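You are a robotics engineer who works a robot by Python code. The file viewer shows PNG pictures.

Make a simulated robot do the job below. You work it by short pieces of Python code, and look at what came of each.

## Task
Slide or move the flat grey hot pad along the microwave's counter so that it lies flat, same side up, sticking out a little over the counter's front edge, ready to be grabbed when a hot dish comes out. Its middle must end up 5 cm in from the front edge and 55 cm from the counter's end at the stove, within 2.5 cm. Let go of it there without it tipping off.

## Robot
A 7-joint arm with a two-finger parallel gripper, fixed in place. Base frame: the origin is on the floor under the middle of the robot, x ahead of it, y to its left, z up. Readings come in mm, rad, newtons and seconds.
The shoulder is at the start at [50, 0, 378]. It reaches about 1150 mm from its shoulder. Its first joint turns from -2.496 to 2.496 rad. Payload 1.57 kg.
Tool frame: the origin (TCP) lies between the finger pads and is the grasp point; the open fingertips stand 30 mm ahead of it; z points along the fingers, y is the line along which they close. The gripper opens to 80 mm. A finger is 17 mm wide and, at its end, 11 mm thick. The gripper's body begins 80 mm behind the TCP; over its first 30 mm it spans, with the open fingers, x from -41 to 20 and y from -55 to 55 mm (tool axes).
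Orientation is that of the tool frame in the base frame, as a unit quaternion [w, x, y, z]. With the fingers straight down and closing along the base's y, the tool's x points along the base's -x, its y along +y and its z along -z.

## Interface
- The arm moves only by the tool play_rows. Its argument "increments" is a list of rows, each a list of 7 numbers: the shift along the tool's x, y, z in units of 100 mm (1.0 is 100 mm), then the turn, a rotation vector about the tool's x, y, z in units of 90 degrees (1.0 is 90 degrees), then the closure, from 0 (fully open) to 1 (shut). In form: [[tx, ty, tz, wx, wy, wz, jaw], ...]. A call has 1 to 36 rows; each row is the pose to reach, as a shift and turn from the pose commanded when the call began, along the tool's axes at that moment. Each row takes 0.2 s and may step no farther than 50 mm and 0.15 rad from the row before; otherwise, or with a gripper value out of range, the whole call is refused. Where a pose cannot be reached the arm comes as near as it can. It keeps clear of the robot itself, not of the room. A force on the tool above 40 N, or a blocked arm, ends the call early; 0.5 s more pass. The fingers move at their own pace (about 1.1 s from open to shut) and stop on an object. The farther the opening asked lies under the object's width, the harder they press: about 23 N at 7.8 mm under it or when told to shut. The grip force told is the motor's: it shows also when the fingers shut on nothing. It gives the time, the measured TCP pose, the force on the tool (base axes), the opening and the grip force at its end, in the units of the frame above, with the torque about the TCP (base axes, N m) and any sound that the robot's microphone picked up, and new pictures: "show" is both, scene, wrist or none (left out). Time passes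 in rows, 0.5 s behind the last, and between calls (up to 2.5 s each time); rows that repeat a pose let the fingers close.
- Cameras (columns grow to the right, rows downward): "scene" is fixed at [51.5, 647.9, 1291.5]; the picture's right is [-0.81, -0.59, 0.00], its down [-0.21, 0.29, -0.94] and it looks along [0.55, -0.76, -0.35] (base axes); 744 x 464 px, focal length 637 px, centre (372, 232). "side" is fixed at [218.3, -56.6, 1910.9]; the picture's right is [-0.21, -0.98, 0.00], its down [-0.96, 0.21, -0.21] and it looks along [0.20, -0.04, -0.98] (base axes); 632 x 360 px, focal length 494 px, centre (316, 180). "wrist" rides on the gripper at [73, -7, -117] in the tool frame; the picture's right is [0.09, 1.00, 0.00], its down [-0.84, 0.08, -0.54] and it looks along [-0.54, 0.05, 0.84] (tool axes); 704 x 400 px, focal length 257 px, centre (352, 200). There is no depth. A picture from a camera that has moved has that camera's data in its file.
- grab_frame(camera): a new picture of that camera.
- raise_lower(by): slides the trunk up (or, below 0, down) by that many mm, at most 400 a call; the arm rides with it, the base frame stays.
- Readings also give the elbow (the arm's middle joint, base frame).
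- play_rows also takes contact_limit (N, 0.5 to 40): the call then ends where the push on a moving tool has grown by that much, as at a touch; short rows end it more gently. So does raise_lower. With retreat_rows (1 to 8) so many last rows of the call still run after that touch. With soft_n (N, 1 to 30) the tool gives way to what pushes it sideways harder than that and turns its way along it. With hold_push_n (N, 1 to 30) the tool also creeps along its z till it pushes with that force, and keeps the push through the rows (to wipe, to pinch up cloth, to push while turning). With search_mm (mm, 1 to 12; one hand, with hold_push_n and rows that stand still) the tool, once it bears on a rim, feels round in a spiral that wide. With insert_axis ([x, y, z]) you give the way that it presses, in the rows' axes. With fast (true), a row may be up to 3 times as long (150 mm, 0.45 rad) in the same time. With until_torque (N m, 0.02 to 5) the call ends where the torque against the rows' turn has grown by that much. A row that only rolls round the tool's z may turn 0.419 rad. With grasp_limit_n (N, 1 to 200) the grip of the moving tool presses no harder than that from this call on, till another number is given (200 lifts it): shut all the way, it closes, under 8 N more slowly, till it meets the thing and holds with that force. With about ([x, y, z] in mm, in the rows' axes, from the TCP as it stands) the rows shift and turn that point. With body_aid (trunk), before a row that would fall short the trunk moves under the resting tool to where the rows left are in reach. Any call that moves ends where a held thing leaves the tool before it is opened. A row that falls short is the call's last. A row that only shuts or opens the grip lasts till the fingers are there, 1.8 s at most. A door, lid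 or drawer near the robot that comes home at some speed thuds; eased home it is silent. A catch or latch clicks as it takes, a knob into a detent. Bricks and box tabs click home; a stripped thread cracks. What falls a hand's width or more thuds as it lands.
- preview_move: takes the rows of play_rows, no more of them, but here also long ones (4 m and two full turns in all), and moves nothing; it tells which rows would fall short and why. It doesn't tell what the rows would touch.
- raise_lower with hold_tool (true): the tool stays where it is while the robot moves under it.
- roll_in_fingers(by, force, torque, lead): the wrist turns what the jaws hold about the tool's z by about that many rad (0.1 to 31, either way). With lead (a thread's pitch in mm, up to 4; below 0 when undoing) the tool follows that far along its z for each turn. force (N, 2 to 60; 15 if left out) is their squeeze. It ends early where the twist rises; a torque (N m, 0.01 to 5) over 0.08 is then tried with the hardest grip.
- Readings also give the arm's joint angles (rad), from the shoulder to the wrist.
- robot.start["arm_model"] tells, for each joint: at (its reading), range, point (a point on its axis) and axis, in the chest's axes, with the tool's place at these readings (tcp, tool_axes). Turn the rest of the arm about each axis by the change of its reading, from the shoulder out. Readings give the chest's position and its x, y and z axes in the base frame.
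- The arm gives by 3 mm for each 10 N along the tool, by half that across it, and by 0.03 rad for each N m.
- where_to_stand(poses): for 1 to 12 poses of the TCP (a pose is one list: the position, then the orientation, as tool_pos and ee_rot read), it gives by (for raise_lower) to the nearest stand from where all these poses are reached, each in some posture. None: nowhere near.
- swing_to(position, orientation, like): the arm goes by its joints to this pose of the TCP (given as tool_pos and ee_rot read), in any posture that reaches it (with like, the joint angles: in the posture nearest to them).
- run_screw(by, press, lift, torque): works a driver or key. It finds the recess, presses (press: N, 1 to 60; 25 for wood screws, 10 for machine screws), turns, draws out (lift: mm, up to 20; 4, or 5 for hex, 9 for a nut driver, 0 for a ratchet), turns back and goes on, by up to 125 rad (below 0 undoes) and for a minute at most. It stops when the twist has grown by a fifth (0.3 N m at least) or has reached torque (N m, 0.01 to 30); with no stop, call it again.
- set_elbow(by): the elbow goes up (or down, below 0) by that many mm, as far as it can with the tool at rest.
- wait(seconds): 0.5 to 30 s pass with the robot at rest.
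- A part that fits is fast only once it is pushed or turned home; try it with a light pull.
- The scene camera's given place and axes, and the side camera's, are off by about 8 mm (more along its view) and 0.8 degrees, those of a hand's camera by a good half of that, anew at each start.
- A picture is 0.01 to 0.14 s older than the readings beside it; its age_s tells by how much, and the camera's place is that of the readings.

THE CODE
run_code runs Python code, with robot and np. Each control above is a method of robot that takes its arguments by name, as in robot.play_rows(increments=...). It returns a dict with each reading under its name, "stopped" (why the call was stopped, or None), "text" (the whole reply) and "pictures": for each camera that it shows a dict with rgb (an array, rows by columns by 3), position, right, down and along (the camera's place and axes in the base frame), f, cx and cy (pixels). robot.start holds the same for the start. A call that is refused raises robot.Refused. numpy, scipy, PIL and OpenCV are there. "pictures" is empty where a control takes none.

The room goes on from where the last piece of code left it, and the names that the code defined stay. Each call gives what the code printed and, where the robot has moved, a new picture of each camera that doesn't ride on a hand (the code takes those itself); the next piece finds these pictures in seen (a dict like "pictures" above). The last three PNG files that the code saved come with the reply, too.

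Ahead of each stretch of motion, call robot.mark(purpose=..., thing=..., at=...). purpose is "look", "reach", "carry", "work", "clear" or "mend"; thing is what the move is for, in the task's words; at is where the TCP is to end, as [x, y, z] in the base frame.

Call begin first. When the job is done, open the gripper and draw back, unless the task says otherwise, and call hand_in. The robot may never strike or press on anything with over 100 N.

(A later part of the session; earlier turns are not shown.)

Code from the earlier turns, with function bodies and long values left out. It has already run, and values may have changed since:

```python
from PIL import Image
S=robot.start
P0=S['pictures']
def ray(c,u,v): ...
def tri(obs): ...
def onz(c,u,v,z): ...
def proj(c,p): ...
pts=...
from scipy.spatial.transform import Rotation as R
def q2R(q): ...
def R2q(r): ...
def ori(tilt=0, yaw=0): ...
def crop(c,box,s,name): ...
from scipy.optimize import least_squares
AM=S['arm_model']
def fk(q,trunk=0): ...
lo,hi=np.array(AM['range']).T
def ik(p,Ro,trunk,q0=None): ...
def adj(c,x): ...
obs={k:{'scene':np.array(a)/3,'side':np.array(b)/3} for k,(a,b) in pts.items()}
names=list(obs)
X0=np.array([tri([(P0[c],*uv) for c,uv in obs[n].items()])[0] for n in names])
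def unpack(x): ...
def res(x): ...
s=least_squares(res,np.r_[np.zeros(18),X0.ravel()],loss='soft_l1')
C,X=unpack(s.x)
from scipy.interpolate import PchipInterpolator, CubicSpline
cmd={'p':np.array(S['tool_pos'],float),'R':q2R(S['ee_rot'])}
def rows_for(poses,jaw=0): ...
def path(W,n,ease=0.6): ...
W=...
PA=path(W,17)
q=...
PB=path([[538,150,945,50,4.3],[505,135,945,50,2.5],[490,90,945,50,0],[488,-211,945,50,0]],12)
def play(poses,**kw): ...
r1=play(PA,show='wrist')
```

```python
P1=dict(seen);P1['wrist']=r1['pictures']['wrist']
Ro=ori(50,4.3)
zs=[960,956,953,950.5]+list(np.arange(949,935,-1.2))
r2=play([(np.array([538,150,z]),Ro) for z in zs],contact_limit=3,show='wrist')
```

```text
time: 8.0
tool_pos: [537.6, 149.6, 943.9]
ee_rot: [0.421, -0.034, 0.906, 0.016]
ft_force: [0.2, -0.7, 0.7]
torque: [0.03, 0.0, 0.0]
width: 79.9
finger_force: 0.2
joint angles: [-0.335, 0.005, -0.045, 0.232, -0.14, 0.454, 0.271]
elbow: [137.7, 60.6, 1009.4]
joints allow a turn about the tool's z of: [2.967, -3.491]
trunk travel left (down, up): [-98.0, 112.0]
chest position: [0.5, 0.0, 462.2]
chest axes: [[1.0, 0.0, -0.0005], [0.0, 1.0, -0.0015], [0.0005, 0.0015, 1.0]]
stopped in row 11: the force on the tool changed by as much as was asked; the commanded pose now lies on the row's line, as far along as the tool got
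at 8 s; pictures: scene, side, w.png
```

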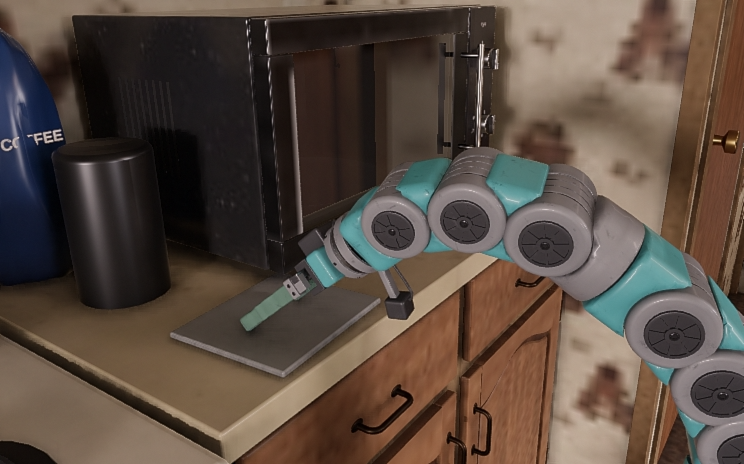

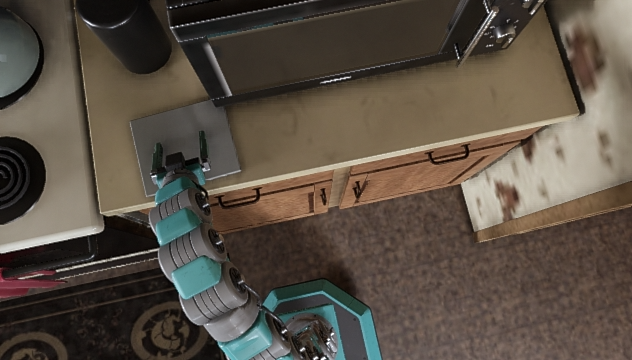

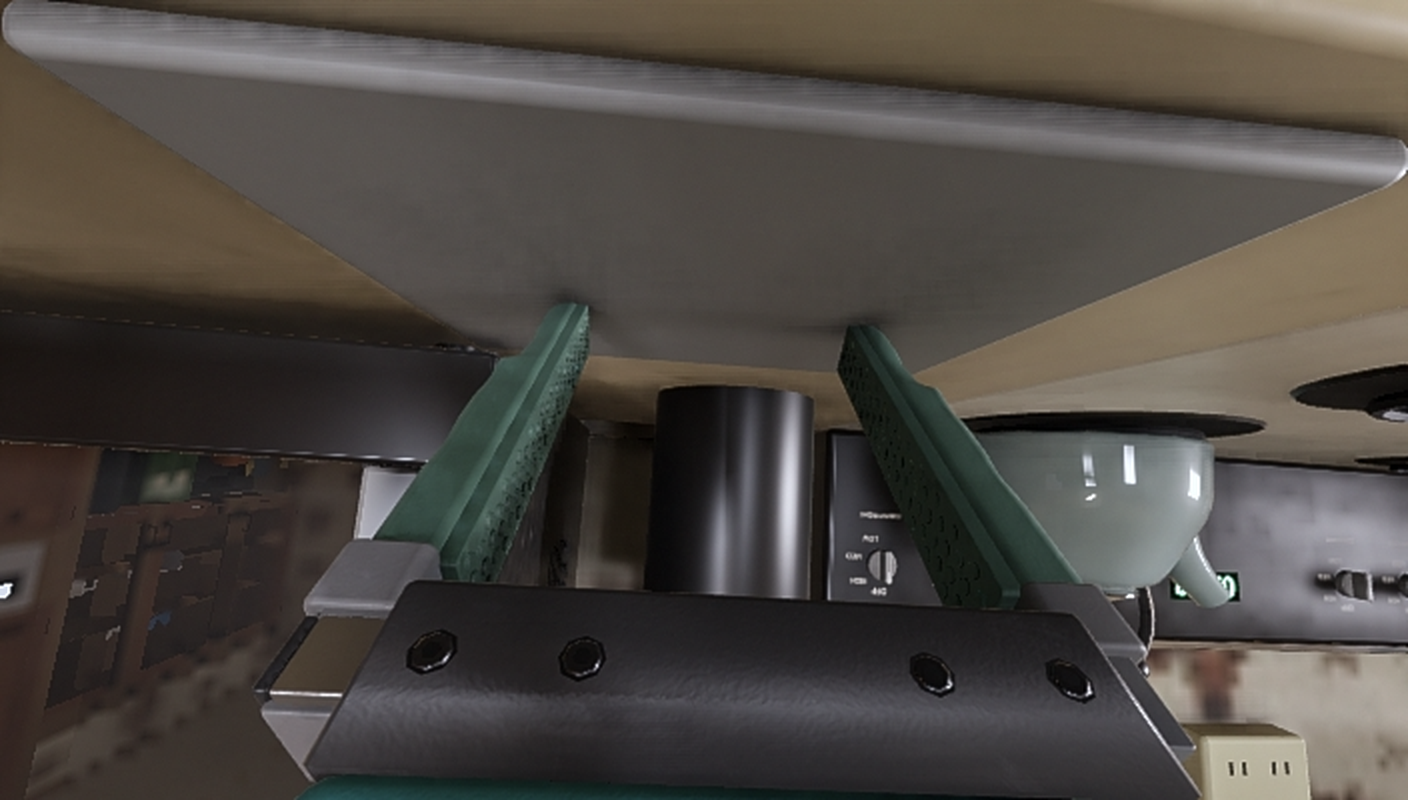

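```python
P2=dict(seen);P2['wrist']=r2['pictures']['wrist']
cmd['R']=ori(50,4.3);cmd['p']=np.array([538,150,943.9])
z=943.9
PB=[(np.array([538,150,z]),ori(50,4.3))]*2+path([[538,150,z,50,4.3],[512,143,z,50,3],[495,122,z,50,1.3],[490,90,z,50,0.2]],10)
ax=[float(a) for a in cmd['R'].inv().apply([0,0,-1])];print(ax)
robot.mark(purpose='work',thing='hot pad',at=[488,-211,943])
r3=play(PB,hold_push_n=7,insert_axis=ax,show='wrist')
```

```text
[0.7660444431189781, -3.469446951953614e-18, 0.6427876096865395]
time: 10.9
tool_pos: [488.8, 90.4, 943.8]
ee_rot: [0.425, -0.003, 0.905, 0.001]
ft_force: [0.1, -0.2, 6.5]
torque: [-0.04, -0.11, -0.02]
width: 79.9
finger_force: 0.2
joint angles: [-0.286, -0.054, -0.033, 0.283, -0.168, 0.442, 0.269]
elbow: [79.2, 28.0, 1010.8]
joints allow a turn about the tool's z of: [1.222, -3.665]
trunk travel left (down, up): [-98.0, 112.0]
chest position: [0.1, -0.2, 462.2]
chest axes: [[1.0, 0.0, 0.0005], [0.0, 1.0, -0.0012], [-0.0005, 0.0012, 1.0]]
at 11 s; pictures: scene, side, w.png
```

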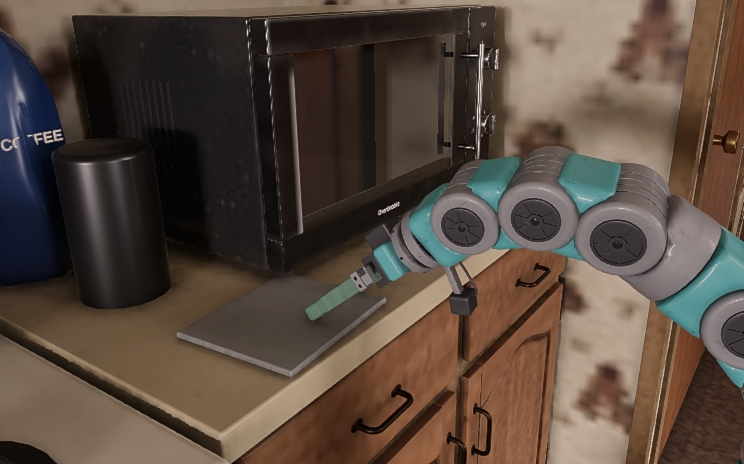

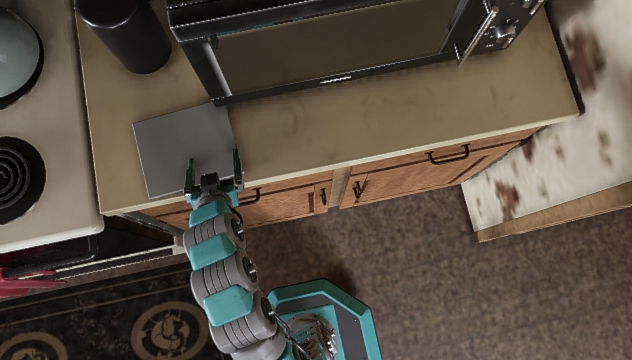

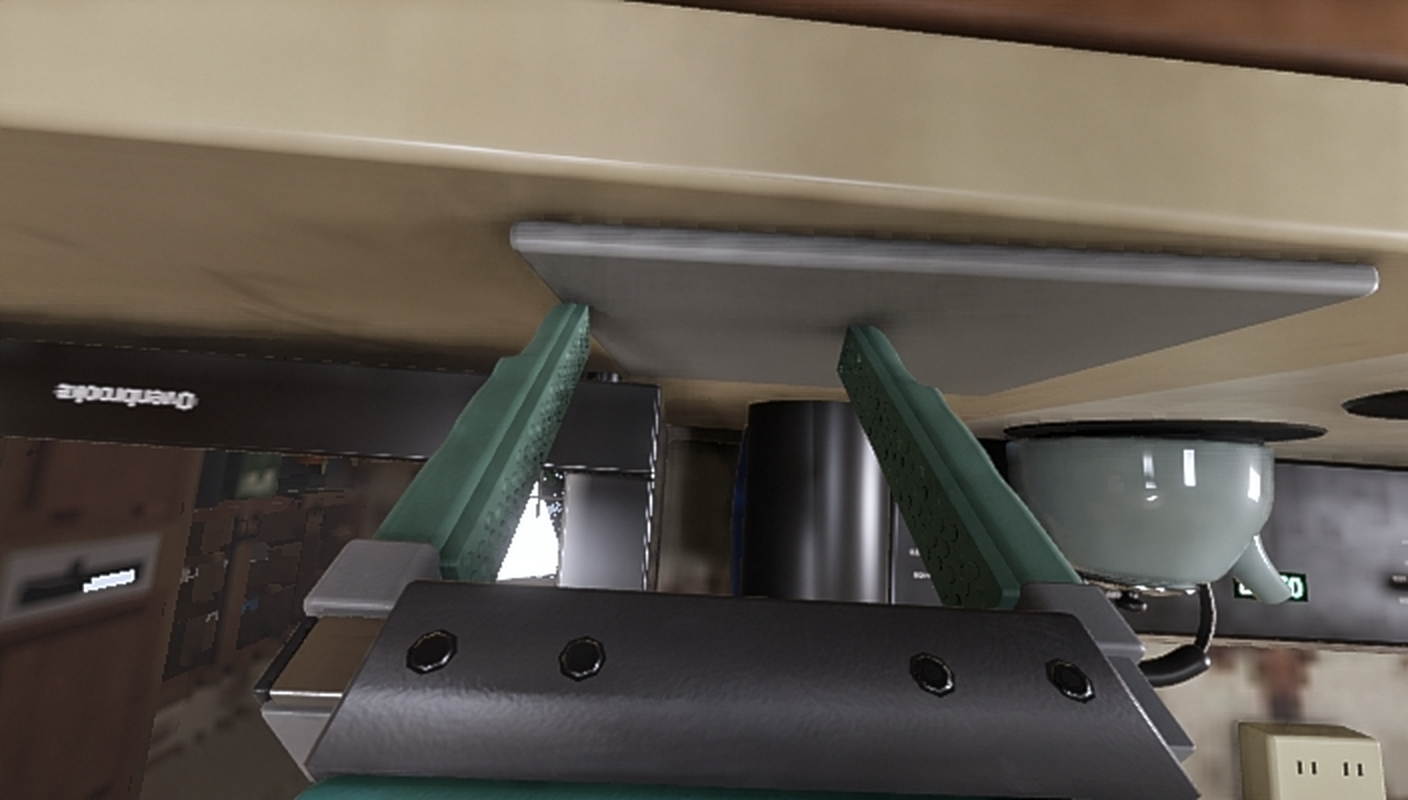

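```python
P3=dict(seen);P3['wrist']=r3['pictures']['wrist']
crop(P3['side'],(85,80,265,230),7,'b.png')
crop(P3['scene'],(160,230,400,390),6,'a.png')
crop(P3['wrist'],(230,80,704,230),4,'c.png')
for nm,Pk,L in (('P2',P2,[(5,50),(1400,180),(918,371)]),('P3',P3,[(512,247),(1376,290),(985,395)]),('P1',P1,[(1388,58),(903,335)])):
    for cam in (Pk['wrist'],):
        print(nm,[onz(cam,u/2,v/2,918.5) for u,v in L])
print(tri([(P2['wrist'],455/2,346/2),(P3['wrist'],604/2,375/2)]))
print(tri([(P2['wrist'],495/2,354/2),(P3['wrist'],658/2,385/2),(P1['wrist'],497/2,305/2)]))
```

```text
P2 [array([470.305,  51.629, 918.5  ]), array([453.686, 229.504, 918.5  ]), array([592.731, 241.705, 918.5  ])]
P3 [array([461.478,  44.089, 918.5  ]), array([442.52 , 221.506, 918.5  ]), array([598.156, 237.371, 918.5  ])]
P1 [array([457.028, 235.787, 918.5  ]), array([616.467, 248.826, 918.5  ])]
(array([674.67 ,  36.311, 910.907]), [np.float64(0.612924171792127), np.float64(0.6129241717921129)])
(array([616.69 ,  72.527, 923.703]), [np.float64(0.49332179993620767), np.float64(0.17858919615136576), np.float64(0.47382259343161204)])
at 11 s; pictures: b.png, a.png, c.png
```

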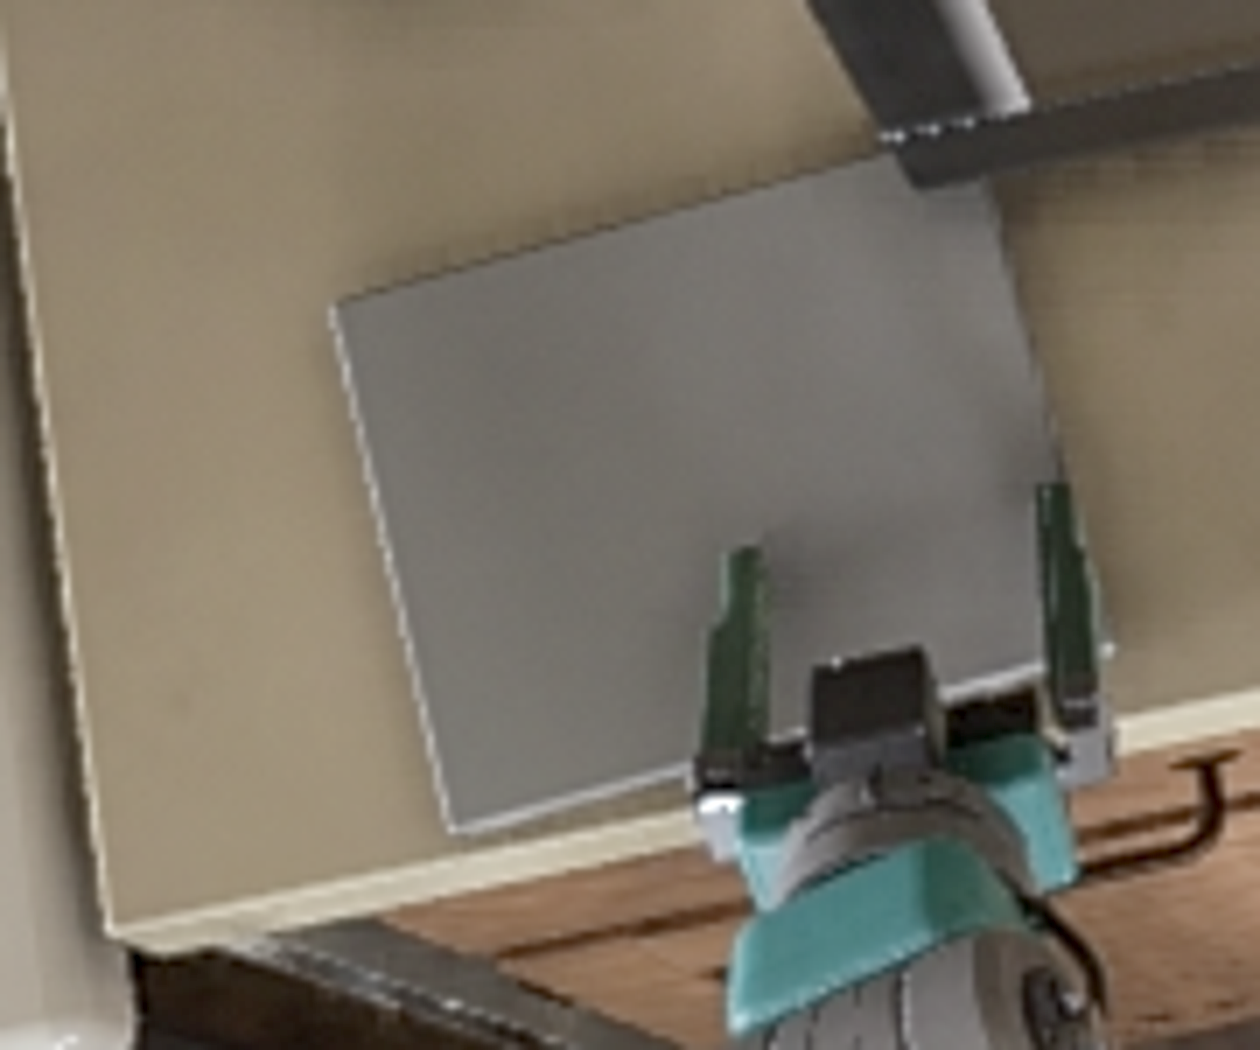

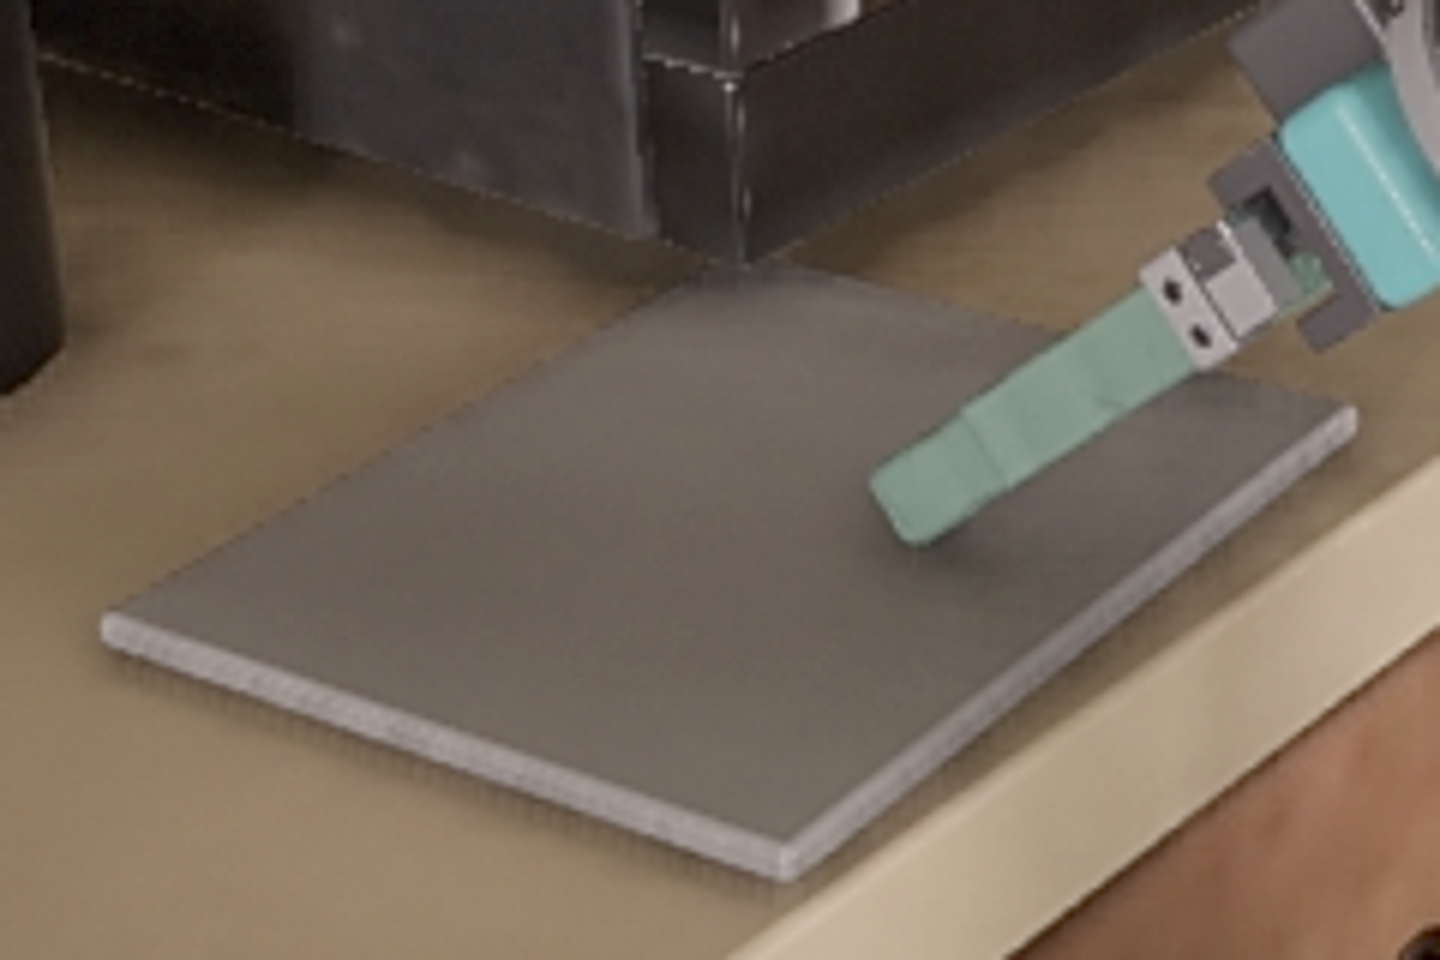

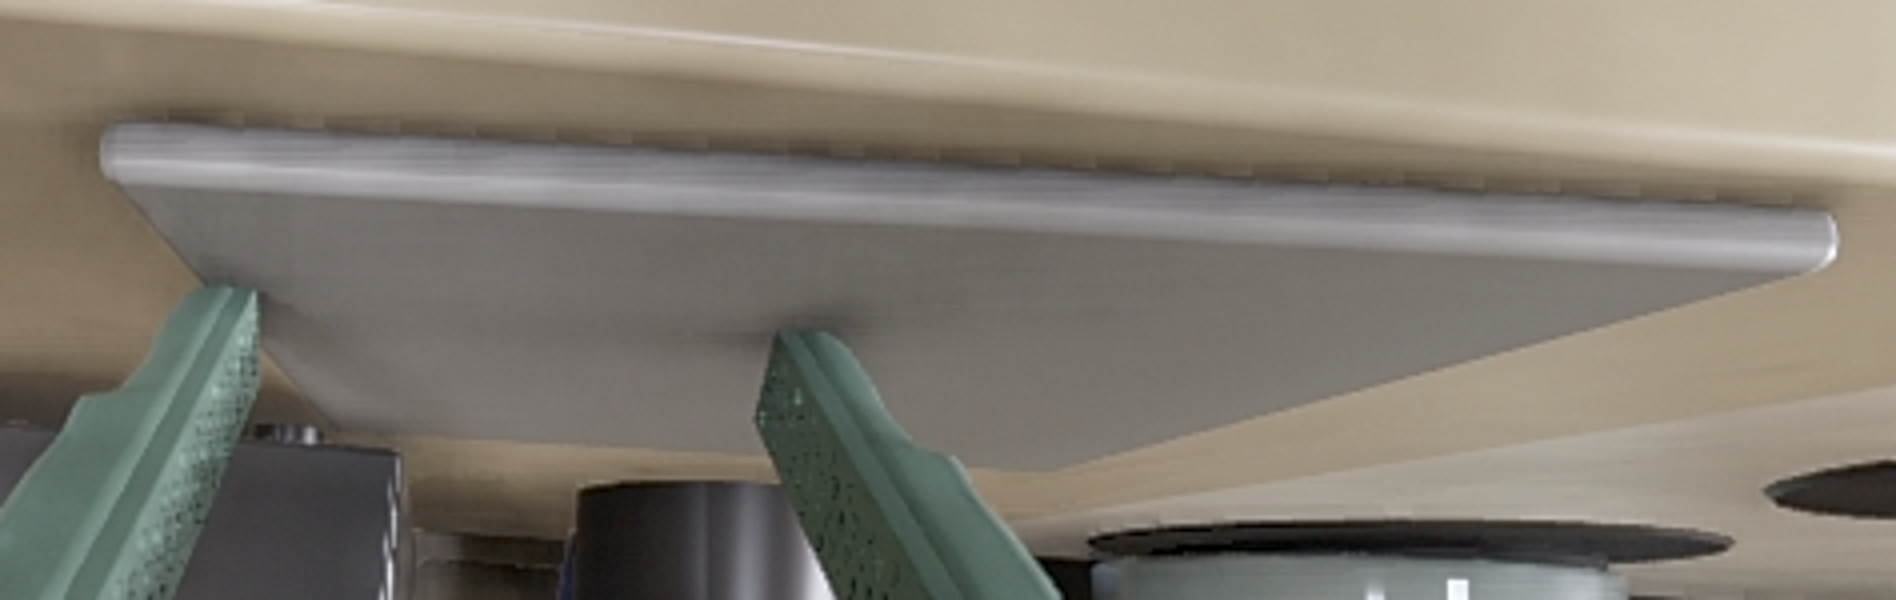

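```python
from scipy.ndimage import map_coordinates, gaussian_filter
import cv2
T3=(np.array(r3['tool_pos']),q2R(r3['ee_rot']))
def tp(T,v): return T[0]+T[1].apply(v)
def res2(x):
    C,X=unpack(x);r=[res(x)]
    r.append((proj(C['side'],tp(T3,[-8,45,30]))-[85+745/7,80+546/7])/.4)
    r.append((proj(C['side'],tp(T3,[-8,-45,30]))-[85+1052/7,80+482/7])/.4)
    r.append((proj(C['scene'],tp(T3,[0,48,30]))-[160+890/6,230+518/6])/.5)
    r.append([(X['padFL'][2]-918.5)/.5,(X['cstove'][2]-911.2)/.8])
    return np.concatenate(r)
s2=least_squares(res2,s.x,loss='soft_l1');C,X=unpack(s2.x);print(s2.x[:18].reshape(3,6),s2.cost,res2(s2.x)[-8:])
for n in names[:7]:print(n,X[n])
ZP=918.5
def chroma(rgb):
    a=rgb.astype(float);return (a[...,0]-a[...,2])/(a.sum(2)+1)
def corners(x,dims):
    c,s_=np.cos(np.radians(x[2])),np.sin(np.radians(x[2]));M=np.array([[c,-s_],[s_,c]])
    return np.array([x[:2]+M@(np.array(k)*dims/2) for k in((-1,1),(1,1),(1,-1),(-1,-1))])
def edgepts(rgb,x,dims,rng):
    ch=chroma(rgb);K=corners(x,dims);out=[]
    for i in range(4):
        a,b=K[i],K[(i+1)%4];n=(a+b)/2-x[:2];n/=np.linalg.norm(n)
        for t in np.linspace(.06,.94,30):
            ds=np.arange(-rng,rng+.1,.5);ps=a+(b-a)*t+ds[:,None]*n
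            uv=np.array([proj(C['side'],[*p,ZP-1]) for p in ps])
            v=map_coordinates(ch,[uv[:,1]-.5,uv[:,0]-.5],order=1)
            vi,vo=v[:6].mean(),v[-6:].mean()
            if -0.005<vi<0.06 and vo>0.085:
                j=np.argmax(v>(vi+vo)/2);out.append((i,*ps[j]))
    return np.array(out)
def fitpad(rgb,x,dims,free=False,show='b.png'):
    x=np.array(x,float);dims=np.array(dims,float)
    for rng in(20,10,7):
        E=edgepts(rgb,x,dims,rng)
        def f(y):
            K=corners(y[:3],y[3:] if free else dims);r=[]
            for i,px,py in E:
                i=int(i);n=(K[i]+K[(i+1)%4])/2-y[:2];n/=np.linalg.norm(n);r.append((np.array([px,py])-K[i])@n)
            return r
        so=least_squares(f,np.r_[x,dims] if free else x,loss='cauchy',f_scale=1.5);x=so.x[:3]
        if free:dims=so.x[3:]
    im=cv2.resize(rgb,None,fx=4,fy=4,interpolation=cv2.INTER_CUBIC)
    for k in list(corners(x,dims))+[x[:2]]:cv2.circle(im,tuple(int(a) for a in proj(C['side'],[*k,ZP])*4),4,(255,0,0),-1)
    Image.fromarray(im[200:950,350:1950]).save(show)
    return x,dims,np.bincount(E[:,0].astype(int)),np.median(np.abs(so.fun))
print(chroma(P0['side']['rgb'])[150,180],chroma(P0['side']['rgb'])[150,110])
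x0,dims,*o=fitpad(P0['side']['rgb'],[548,151,4.5],[166,196],True);print(x0,dims,o)
x3,*o=fitpad(P3['side']['rgb'],[543,146,4.5],dims);print(x3,o)
cs=onz(C['side'],85+110/7,80+930/7,911.3);cf=onz(C['side'],1738/3,342/3,911.3);cb=onz(C['side'],85+8/7,80+130/7,911.3)
print(cs,cf,cb,onz(C['scene'],665/3,1303/3,911.3))
ea=(cf-cs)[:2];ea/=np.linalg.norm(ea);en=np.array([-ea[1],ea[0]])
tgt=cs[:2]+550*ea+50*en;print(tgt)
```

```text
[[-2.091 -2.829 -4.435  0.443 -0.773 -0.275]
 [-0.15  -3.222 -1.878 -0.041  0.207  0.502]
 [-1.098 -3.751  5.104  0.129  0.165 -0.517]] 12.584197411114598 [ 0.33  -0.251 -0.718  0.134  0.585 -0.867  0.574 -0.415]
cstove [445.753 337.228 910.868]
cfar [ 450.478 -681.083  910.715]
padFL [459.839 238.766 918.787]
padBL [625.401 252.252 919.052]
padFR [474.011  43.062 919.033]
mwBL [615.98   68.225 927.153]
mwBR [ 618.086 -565.46   927.304]
0.045627376425855515 0.1308411214953271
[548.252 148.613   4.316] [171.229 200.872] [array([30, 28, 28, 30]), np.float64(0.17340013671976595)]
[542.302 143.615   4.519] [array([171.229, 200.872]), array([30, 27, 27, 11]), np.float64(0.4191177465803145)]
[446.445 337.815 911.3  ] [ 449.352 -681.076  911.3  ] [697.962 339.404 911.3  ] [444.817 337.762 911.3  ]
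[ 498.014 -212.04 ]
at 11 s; pictures: b.png
```

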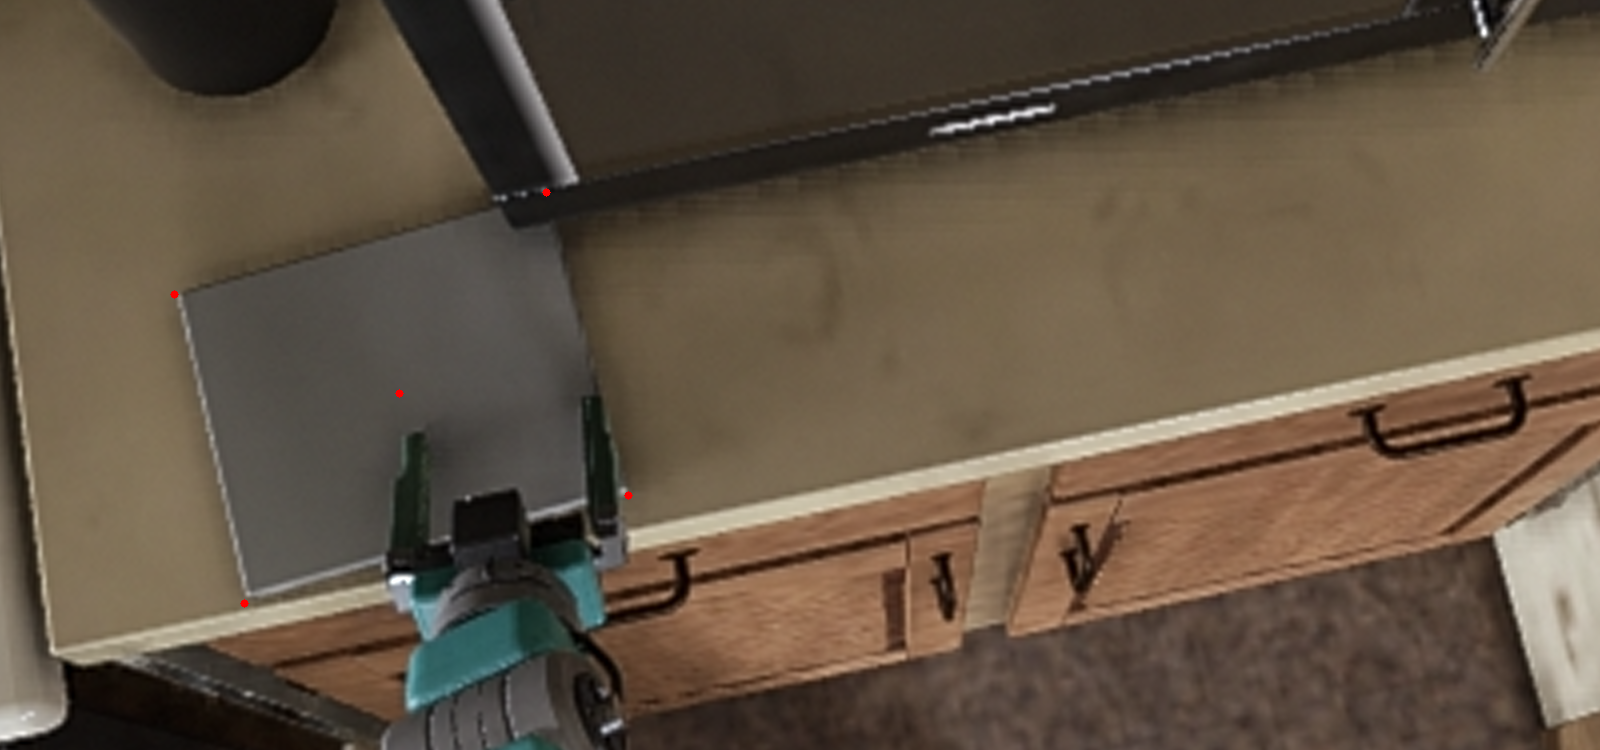

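```python
cmd['R']=ori(50,0.2);cmd['p']=np.array([490,90,942.6])
PC=[(np.array([490,90,948.]),ori(50,.2))]+path([[490,90,948,50,.2],[492,98,960,50,.4],[512,170,966,50,2.5],[534,252,961,50,4.4],[536.5,264,951,50,4.5]],11)
rows=rows_for(PC)
for r_ in rows[2:]:r_[6]=1
ext=[(np.array([536.5,264,938.7]),ori(50,4.5)),(np.array([520,80,938.7]),ori(50,2)),(np.array([499,-103,938.7]),ori(50,0))]
pv=robot.preview_move(increments=rows+rows_for(ext,1))['text'];print(pv)
if 'every row' in pv:
    robot.mark(purpose='mend',thing='hot pad',at=[536,264,939])
    r4=robot.play_rows(increments=rows,show='wrist');print(r4['text'])
    Image.fromarray(r4['pictures']['wrist']['rgb']).resize((1408,800),Image.LANCZOS).save('w.png')
```

```text
every row is in reach
time: 13.8
tool_pos: [536.5, 264.6, 948.3]
ee_rot: [0.422, -0.033, 0.906, 0.018]
ft_force: [-0.1, 0.2, -0.7]
torque: [0.04, -0.02, 0.0]
width: 0.0
finger_force: 17.4
joint angles: [-0.354, 0.063, -0.143, 0.152, -0.059, 0.508, 0.436]
elbow: [163.1, 134.7, 997.0]
joints allow a turn about the tool's z of: [2.618, -3.491]
trunk travel left (down, up): [-98.0, 112.0]
chest position: [0.1, 0.6, 462.6]
chest axes: [[1.0, 0.0, -0.0006], [0.0, 1.0, -0.0021], [0.0006, 0.0021, 1.0]]
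at 14 s; pictures: scene, side, w.png
```

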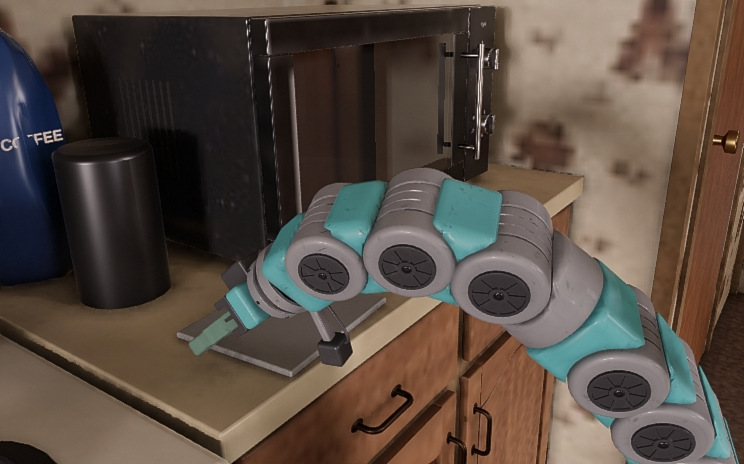

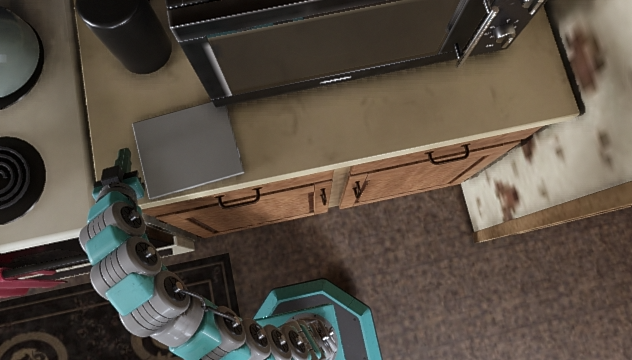

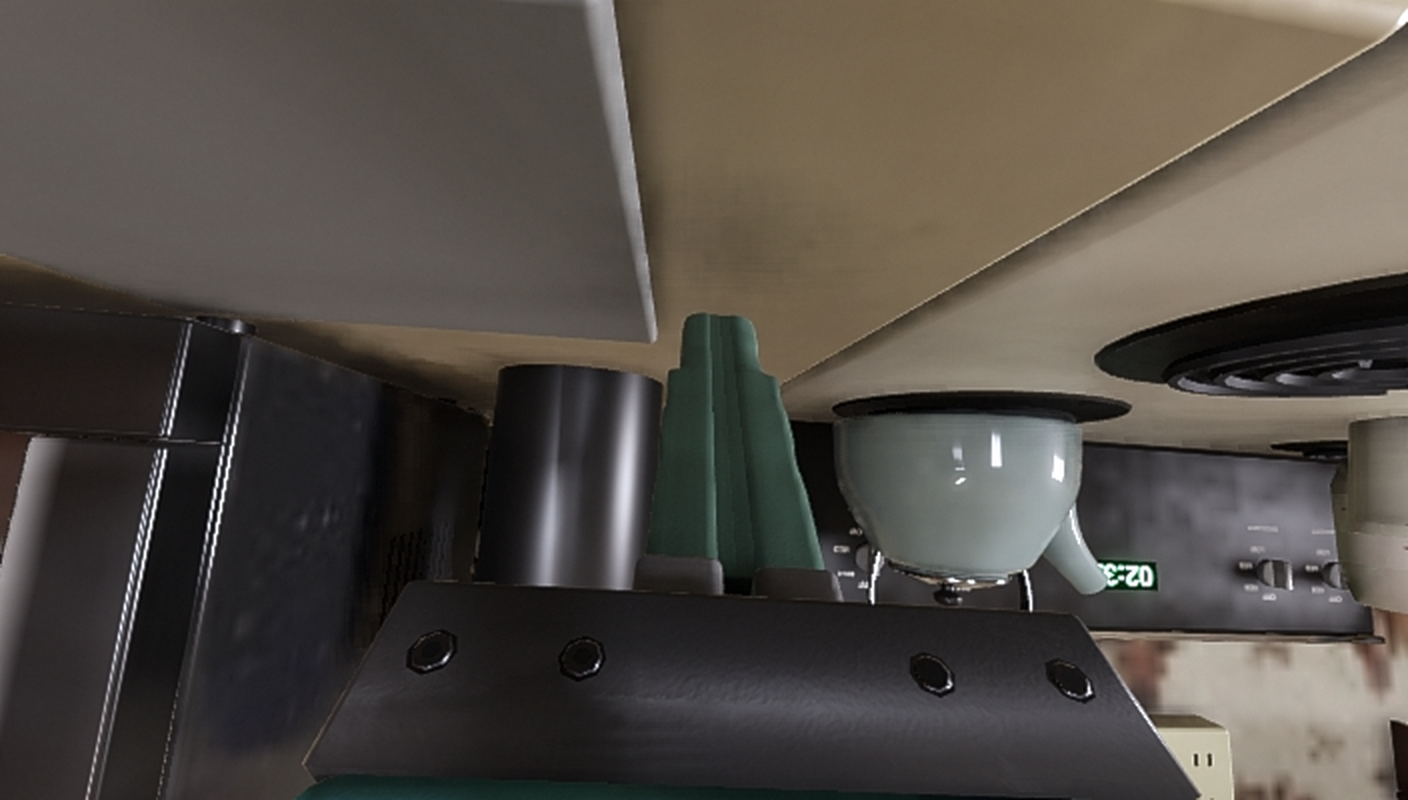

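```python
g=robot.grab_frame(camera='wrist');print({k:v for k,v in g.items() if k!='pictures'})
print(g['pictures']['wrist']['position'],r4['pictures']['wrist']['position'],g['pictures']['wrist']['along'],r4['pictures']['wrist']['along'])
x4,*o=fitpad(seen['side']['rgb'],x3,dims);print(x4,o)
def tcp_now():
    c=robot.grab_frame(camera='wrist')['pictures']['wrist'];c0=r4['pictures']['wrist']
    M=np.c_[c['right'],c['down'],c['along']]@np.c_[c0['right'],c0['down'],c0['along']].T
    return c['position']+M@(np.array(r4['tool_pos'])-c0['position'])
print(tcp_now())
```

```text
{'stopped': None, 'text': 'taken', 'taken': ''}
[400.2 246.4 968.1] [400.2 246.4 968.1] [ 0.984  0.126 -0.127] [ 0.984  0.126 -0.127]
[542.48  143.592   4.695] [array([171.229, 200.872]), array([25, 27, 28, 26]), np.float64(0.38158459263350436)]
[536.511 264.602 948.287]
at 14 s; pictures: b.png
```

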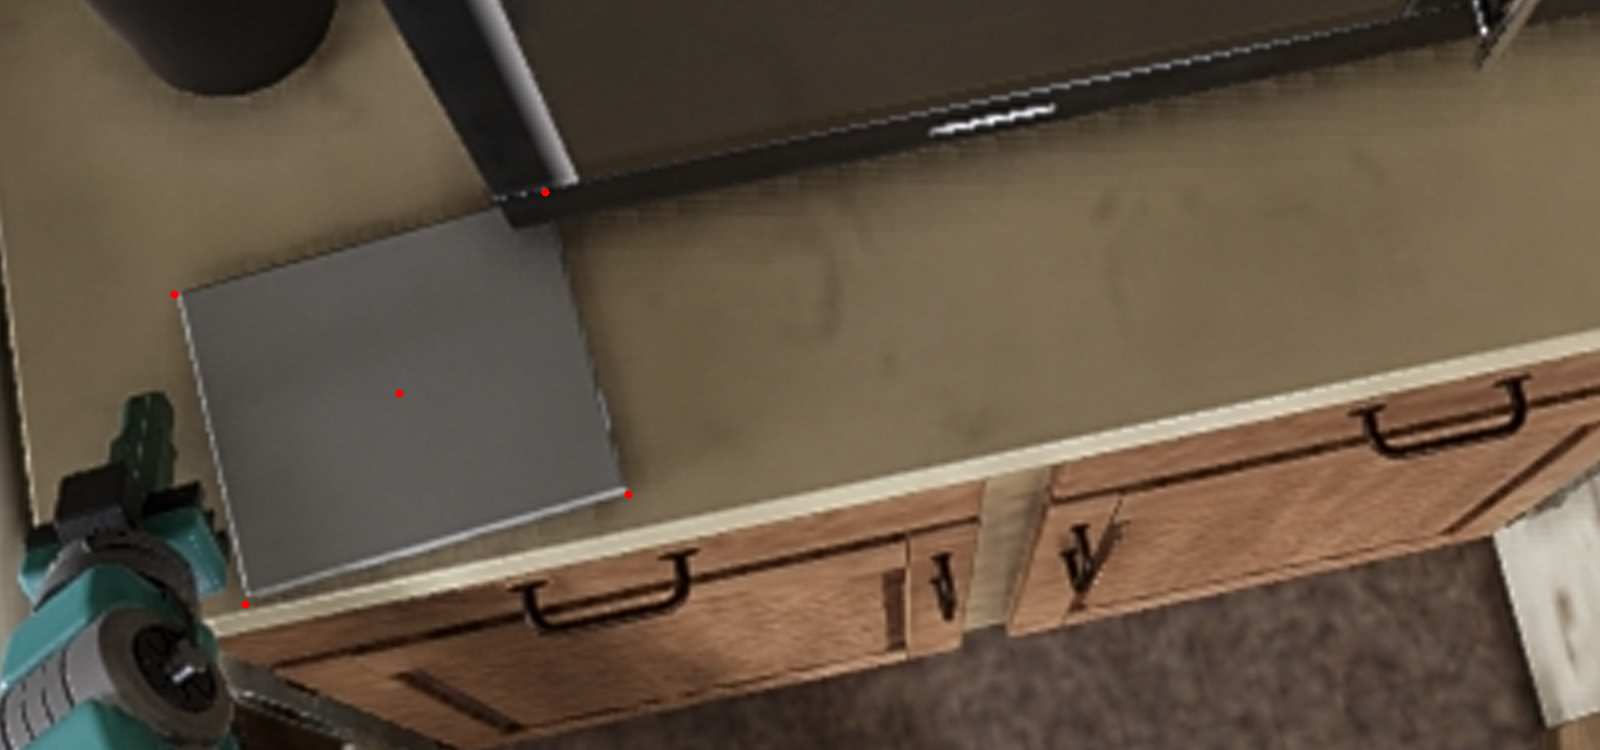

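```python
def go(poses,jaw=1,**kw):
    r=robot.play_rows(increments=rows_for(poses,jaw),**kw)
    if r['stopped'] is None:
        cmd['p']=np.array(poses[-1][0],float);cmd['R']=poses[-1][1]
    else:
        cmd['p']=np.array(r['tool_pos'],float);cmd['R']=q2R(r['ee_rot'])
    print(cmd['p'],r['tool_pos'],r['ee_rot'],r['ft_force'],r['stopped'])
    if 'wrist' in r['pictures']:
        Image.fromarray(r['pictures']['wrist']['rgb']).resize((1408,800),Image.LANCZOS).save('w.png')
    return r
cmd['p']=np.array([536.5,264.5,948.4]);cmd['R']=ori(50,4.5)
robot.mark(purpose='reach',thing='hot pad',at=[536,258,939])
r5=go([(np.array(p),ori(50,4.5)) for p in([536.6,264,945],[536.7,263,942],[536.7,261,940],[536.6,258,939.1])],contact_limit=5)
if r5['stopped'] is None:
    off=cmd['p']-np.array(r5['tool_pos']);zc=938.9+0.7*off[2]
    robot.mark(purpose='work',thing='hot pad',at=[499,-103,939])
    r6=go(path([[*cmd['p'][:2],zc,50,4.5],[528.5,175,zc,50,3.5]],9,.4),show='wrist')
    g=robot.grab_frame(camera='side')['pictures']['side']
    x6,*o=fitpad(g['rgb'],[534,66,4],dims);print(x6,o)
```

```text
[536.6 258.  939.1] [536.4, 256.5, 939.5] [0.422, -0.034, 0.906, 0.02] [-0.4, 0.5, -0.8] None
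[528.5  175.   938.62] [528.8, 173.9, 938.8] [0.42, -0.028, 0.907, 0.015] [-0.4, 0.4, -0.8] None
[536.571  65.642   4.23 ] [array([171.229, 200.872]), array([10, 15, 29, 11]), np.float64(0.3809398843886132)]
at 17 s; pictures: scene, side, w.png, b.png
```

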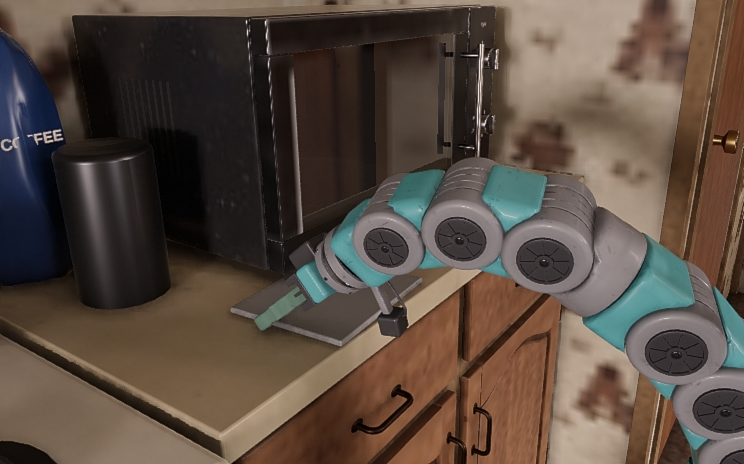

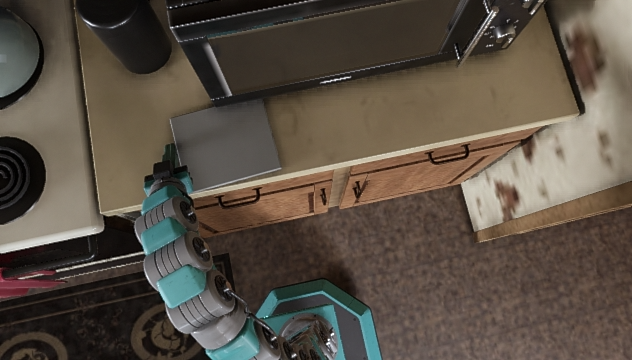

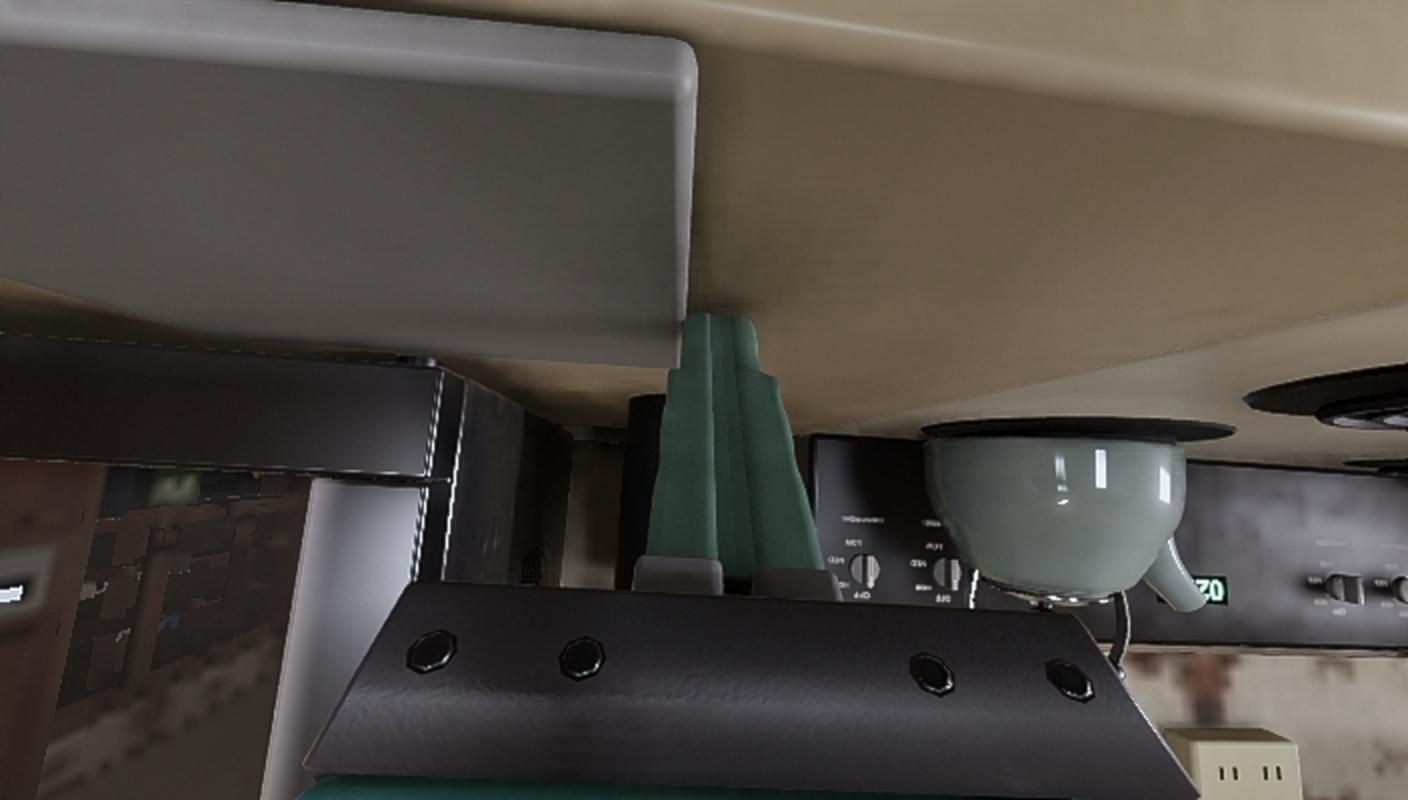

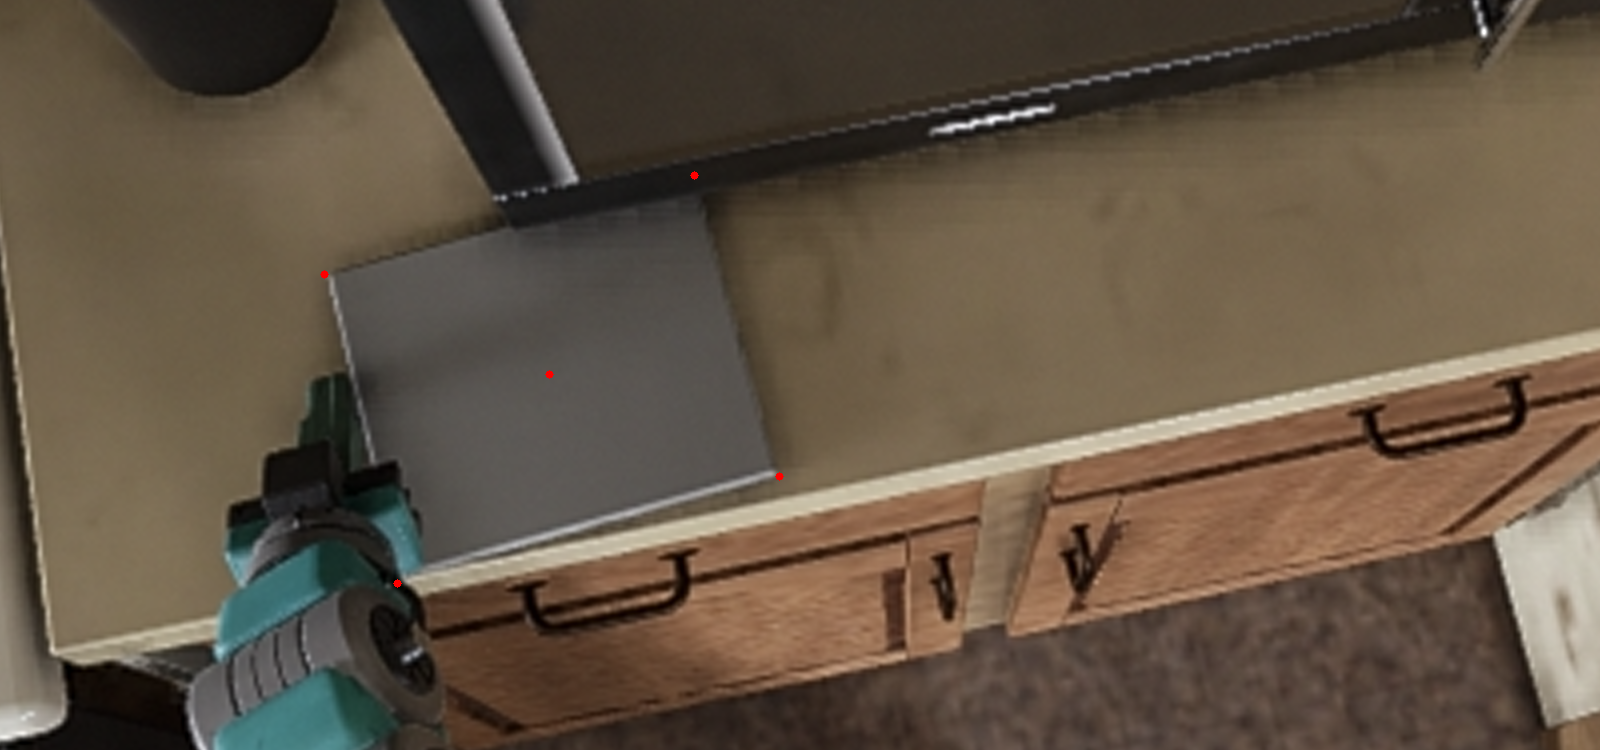

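```python
r7=go(path([[*cmd['p'][:2],zc,50,3.5],[526.5,115,zc,50,2.3],[521.5,50,zc,50,1.2]],11,.4),show='wrist')
g=robot.grab_frame(camera='side')['pictures']['side']
x7,*o=fitpad(g['rgb'],[525,-59,2],dims);print(x7,o)
```

```text
[521.5   50.   938.62] [518.5, 51.0, 937.8] [0.423, -0.009, 0.906, 0.008] [0.1, 0.6, 0.3] None
[523.634 -57.812   1.559] [array([171.229, 200.872]), array([14, 20, 30, 25]), np.float64(0.7998015449323712)]
at 20 s; pictures: scene, side, w.png, b.png
```

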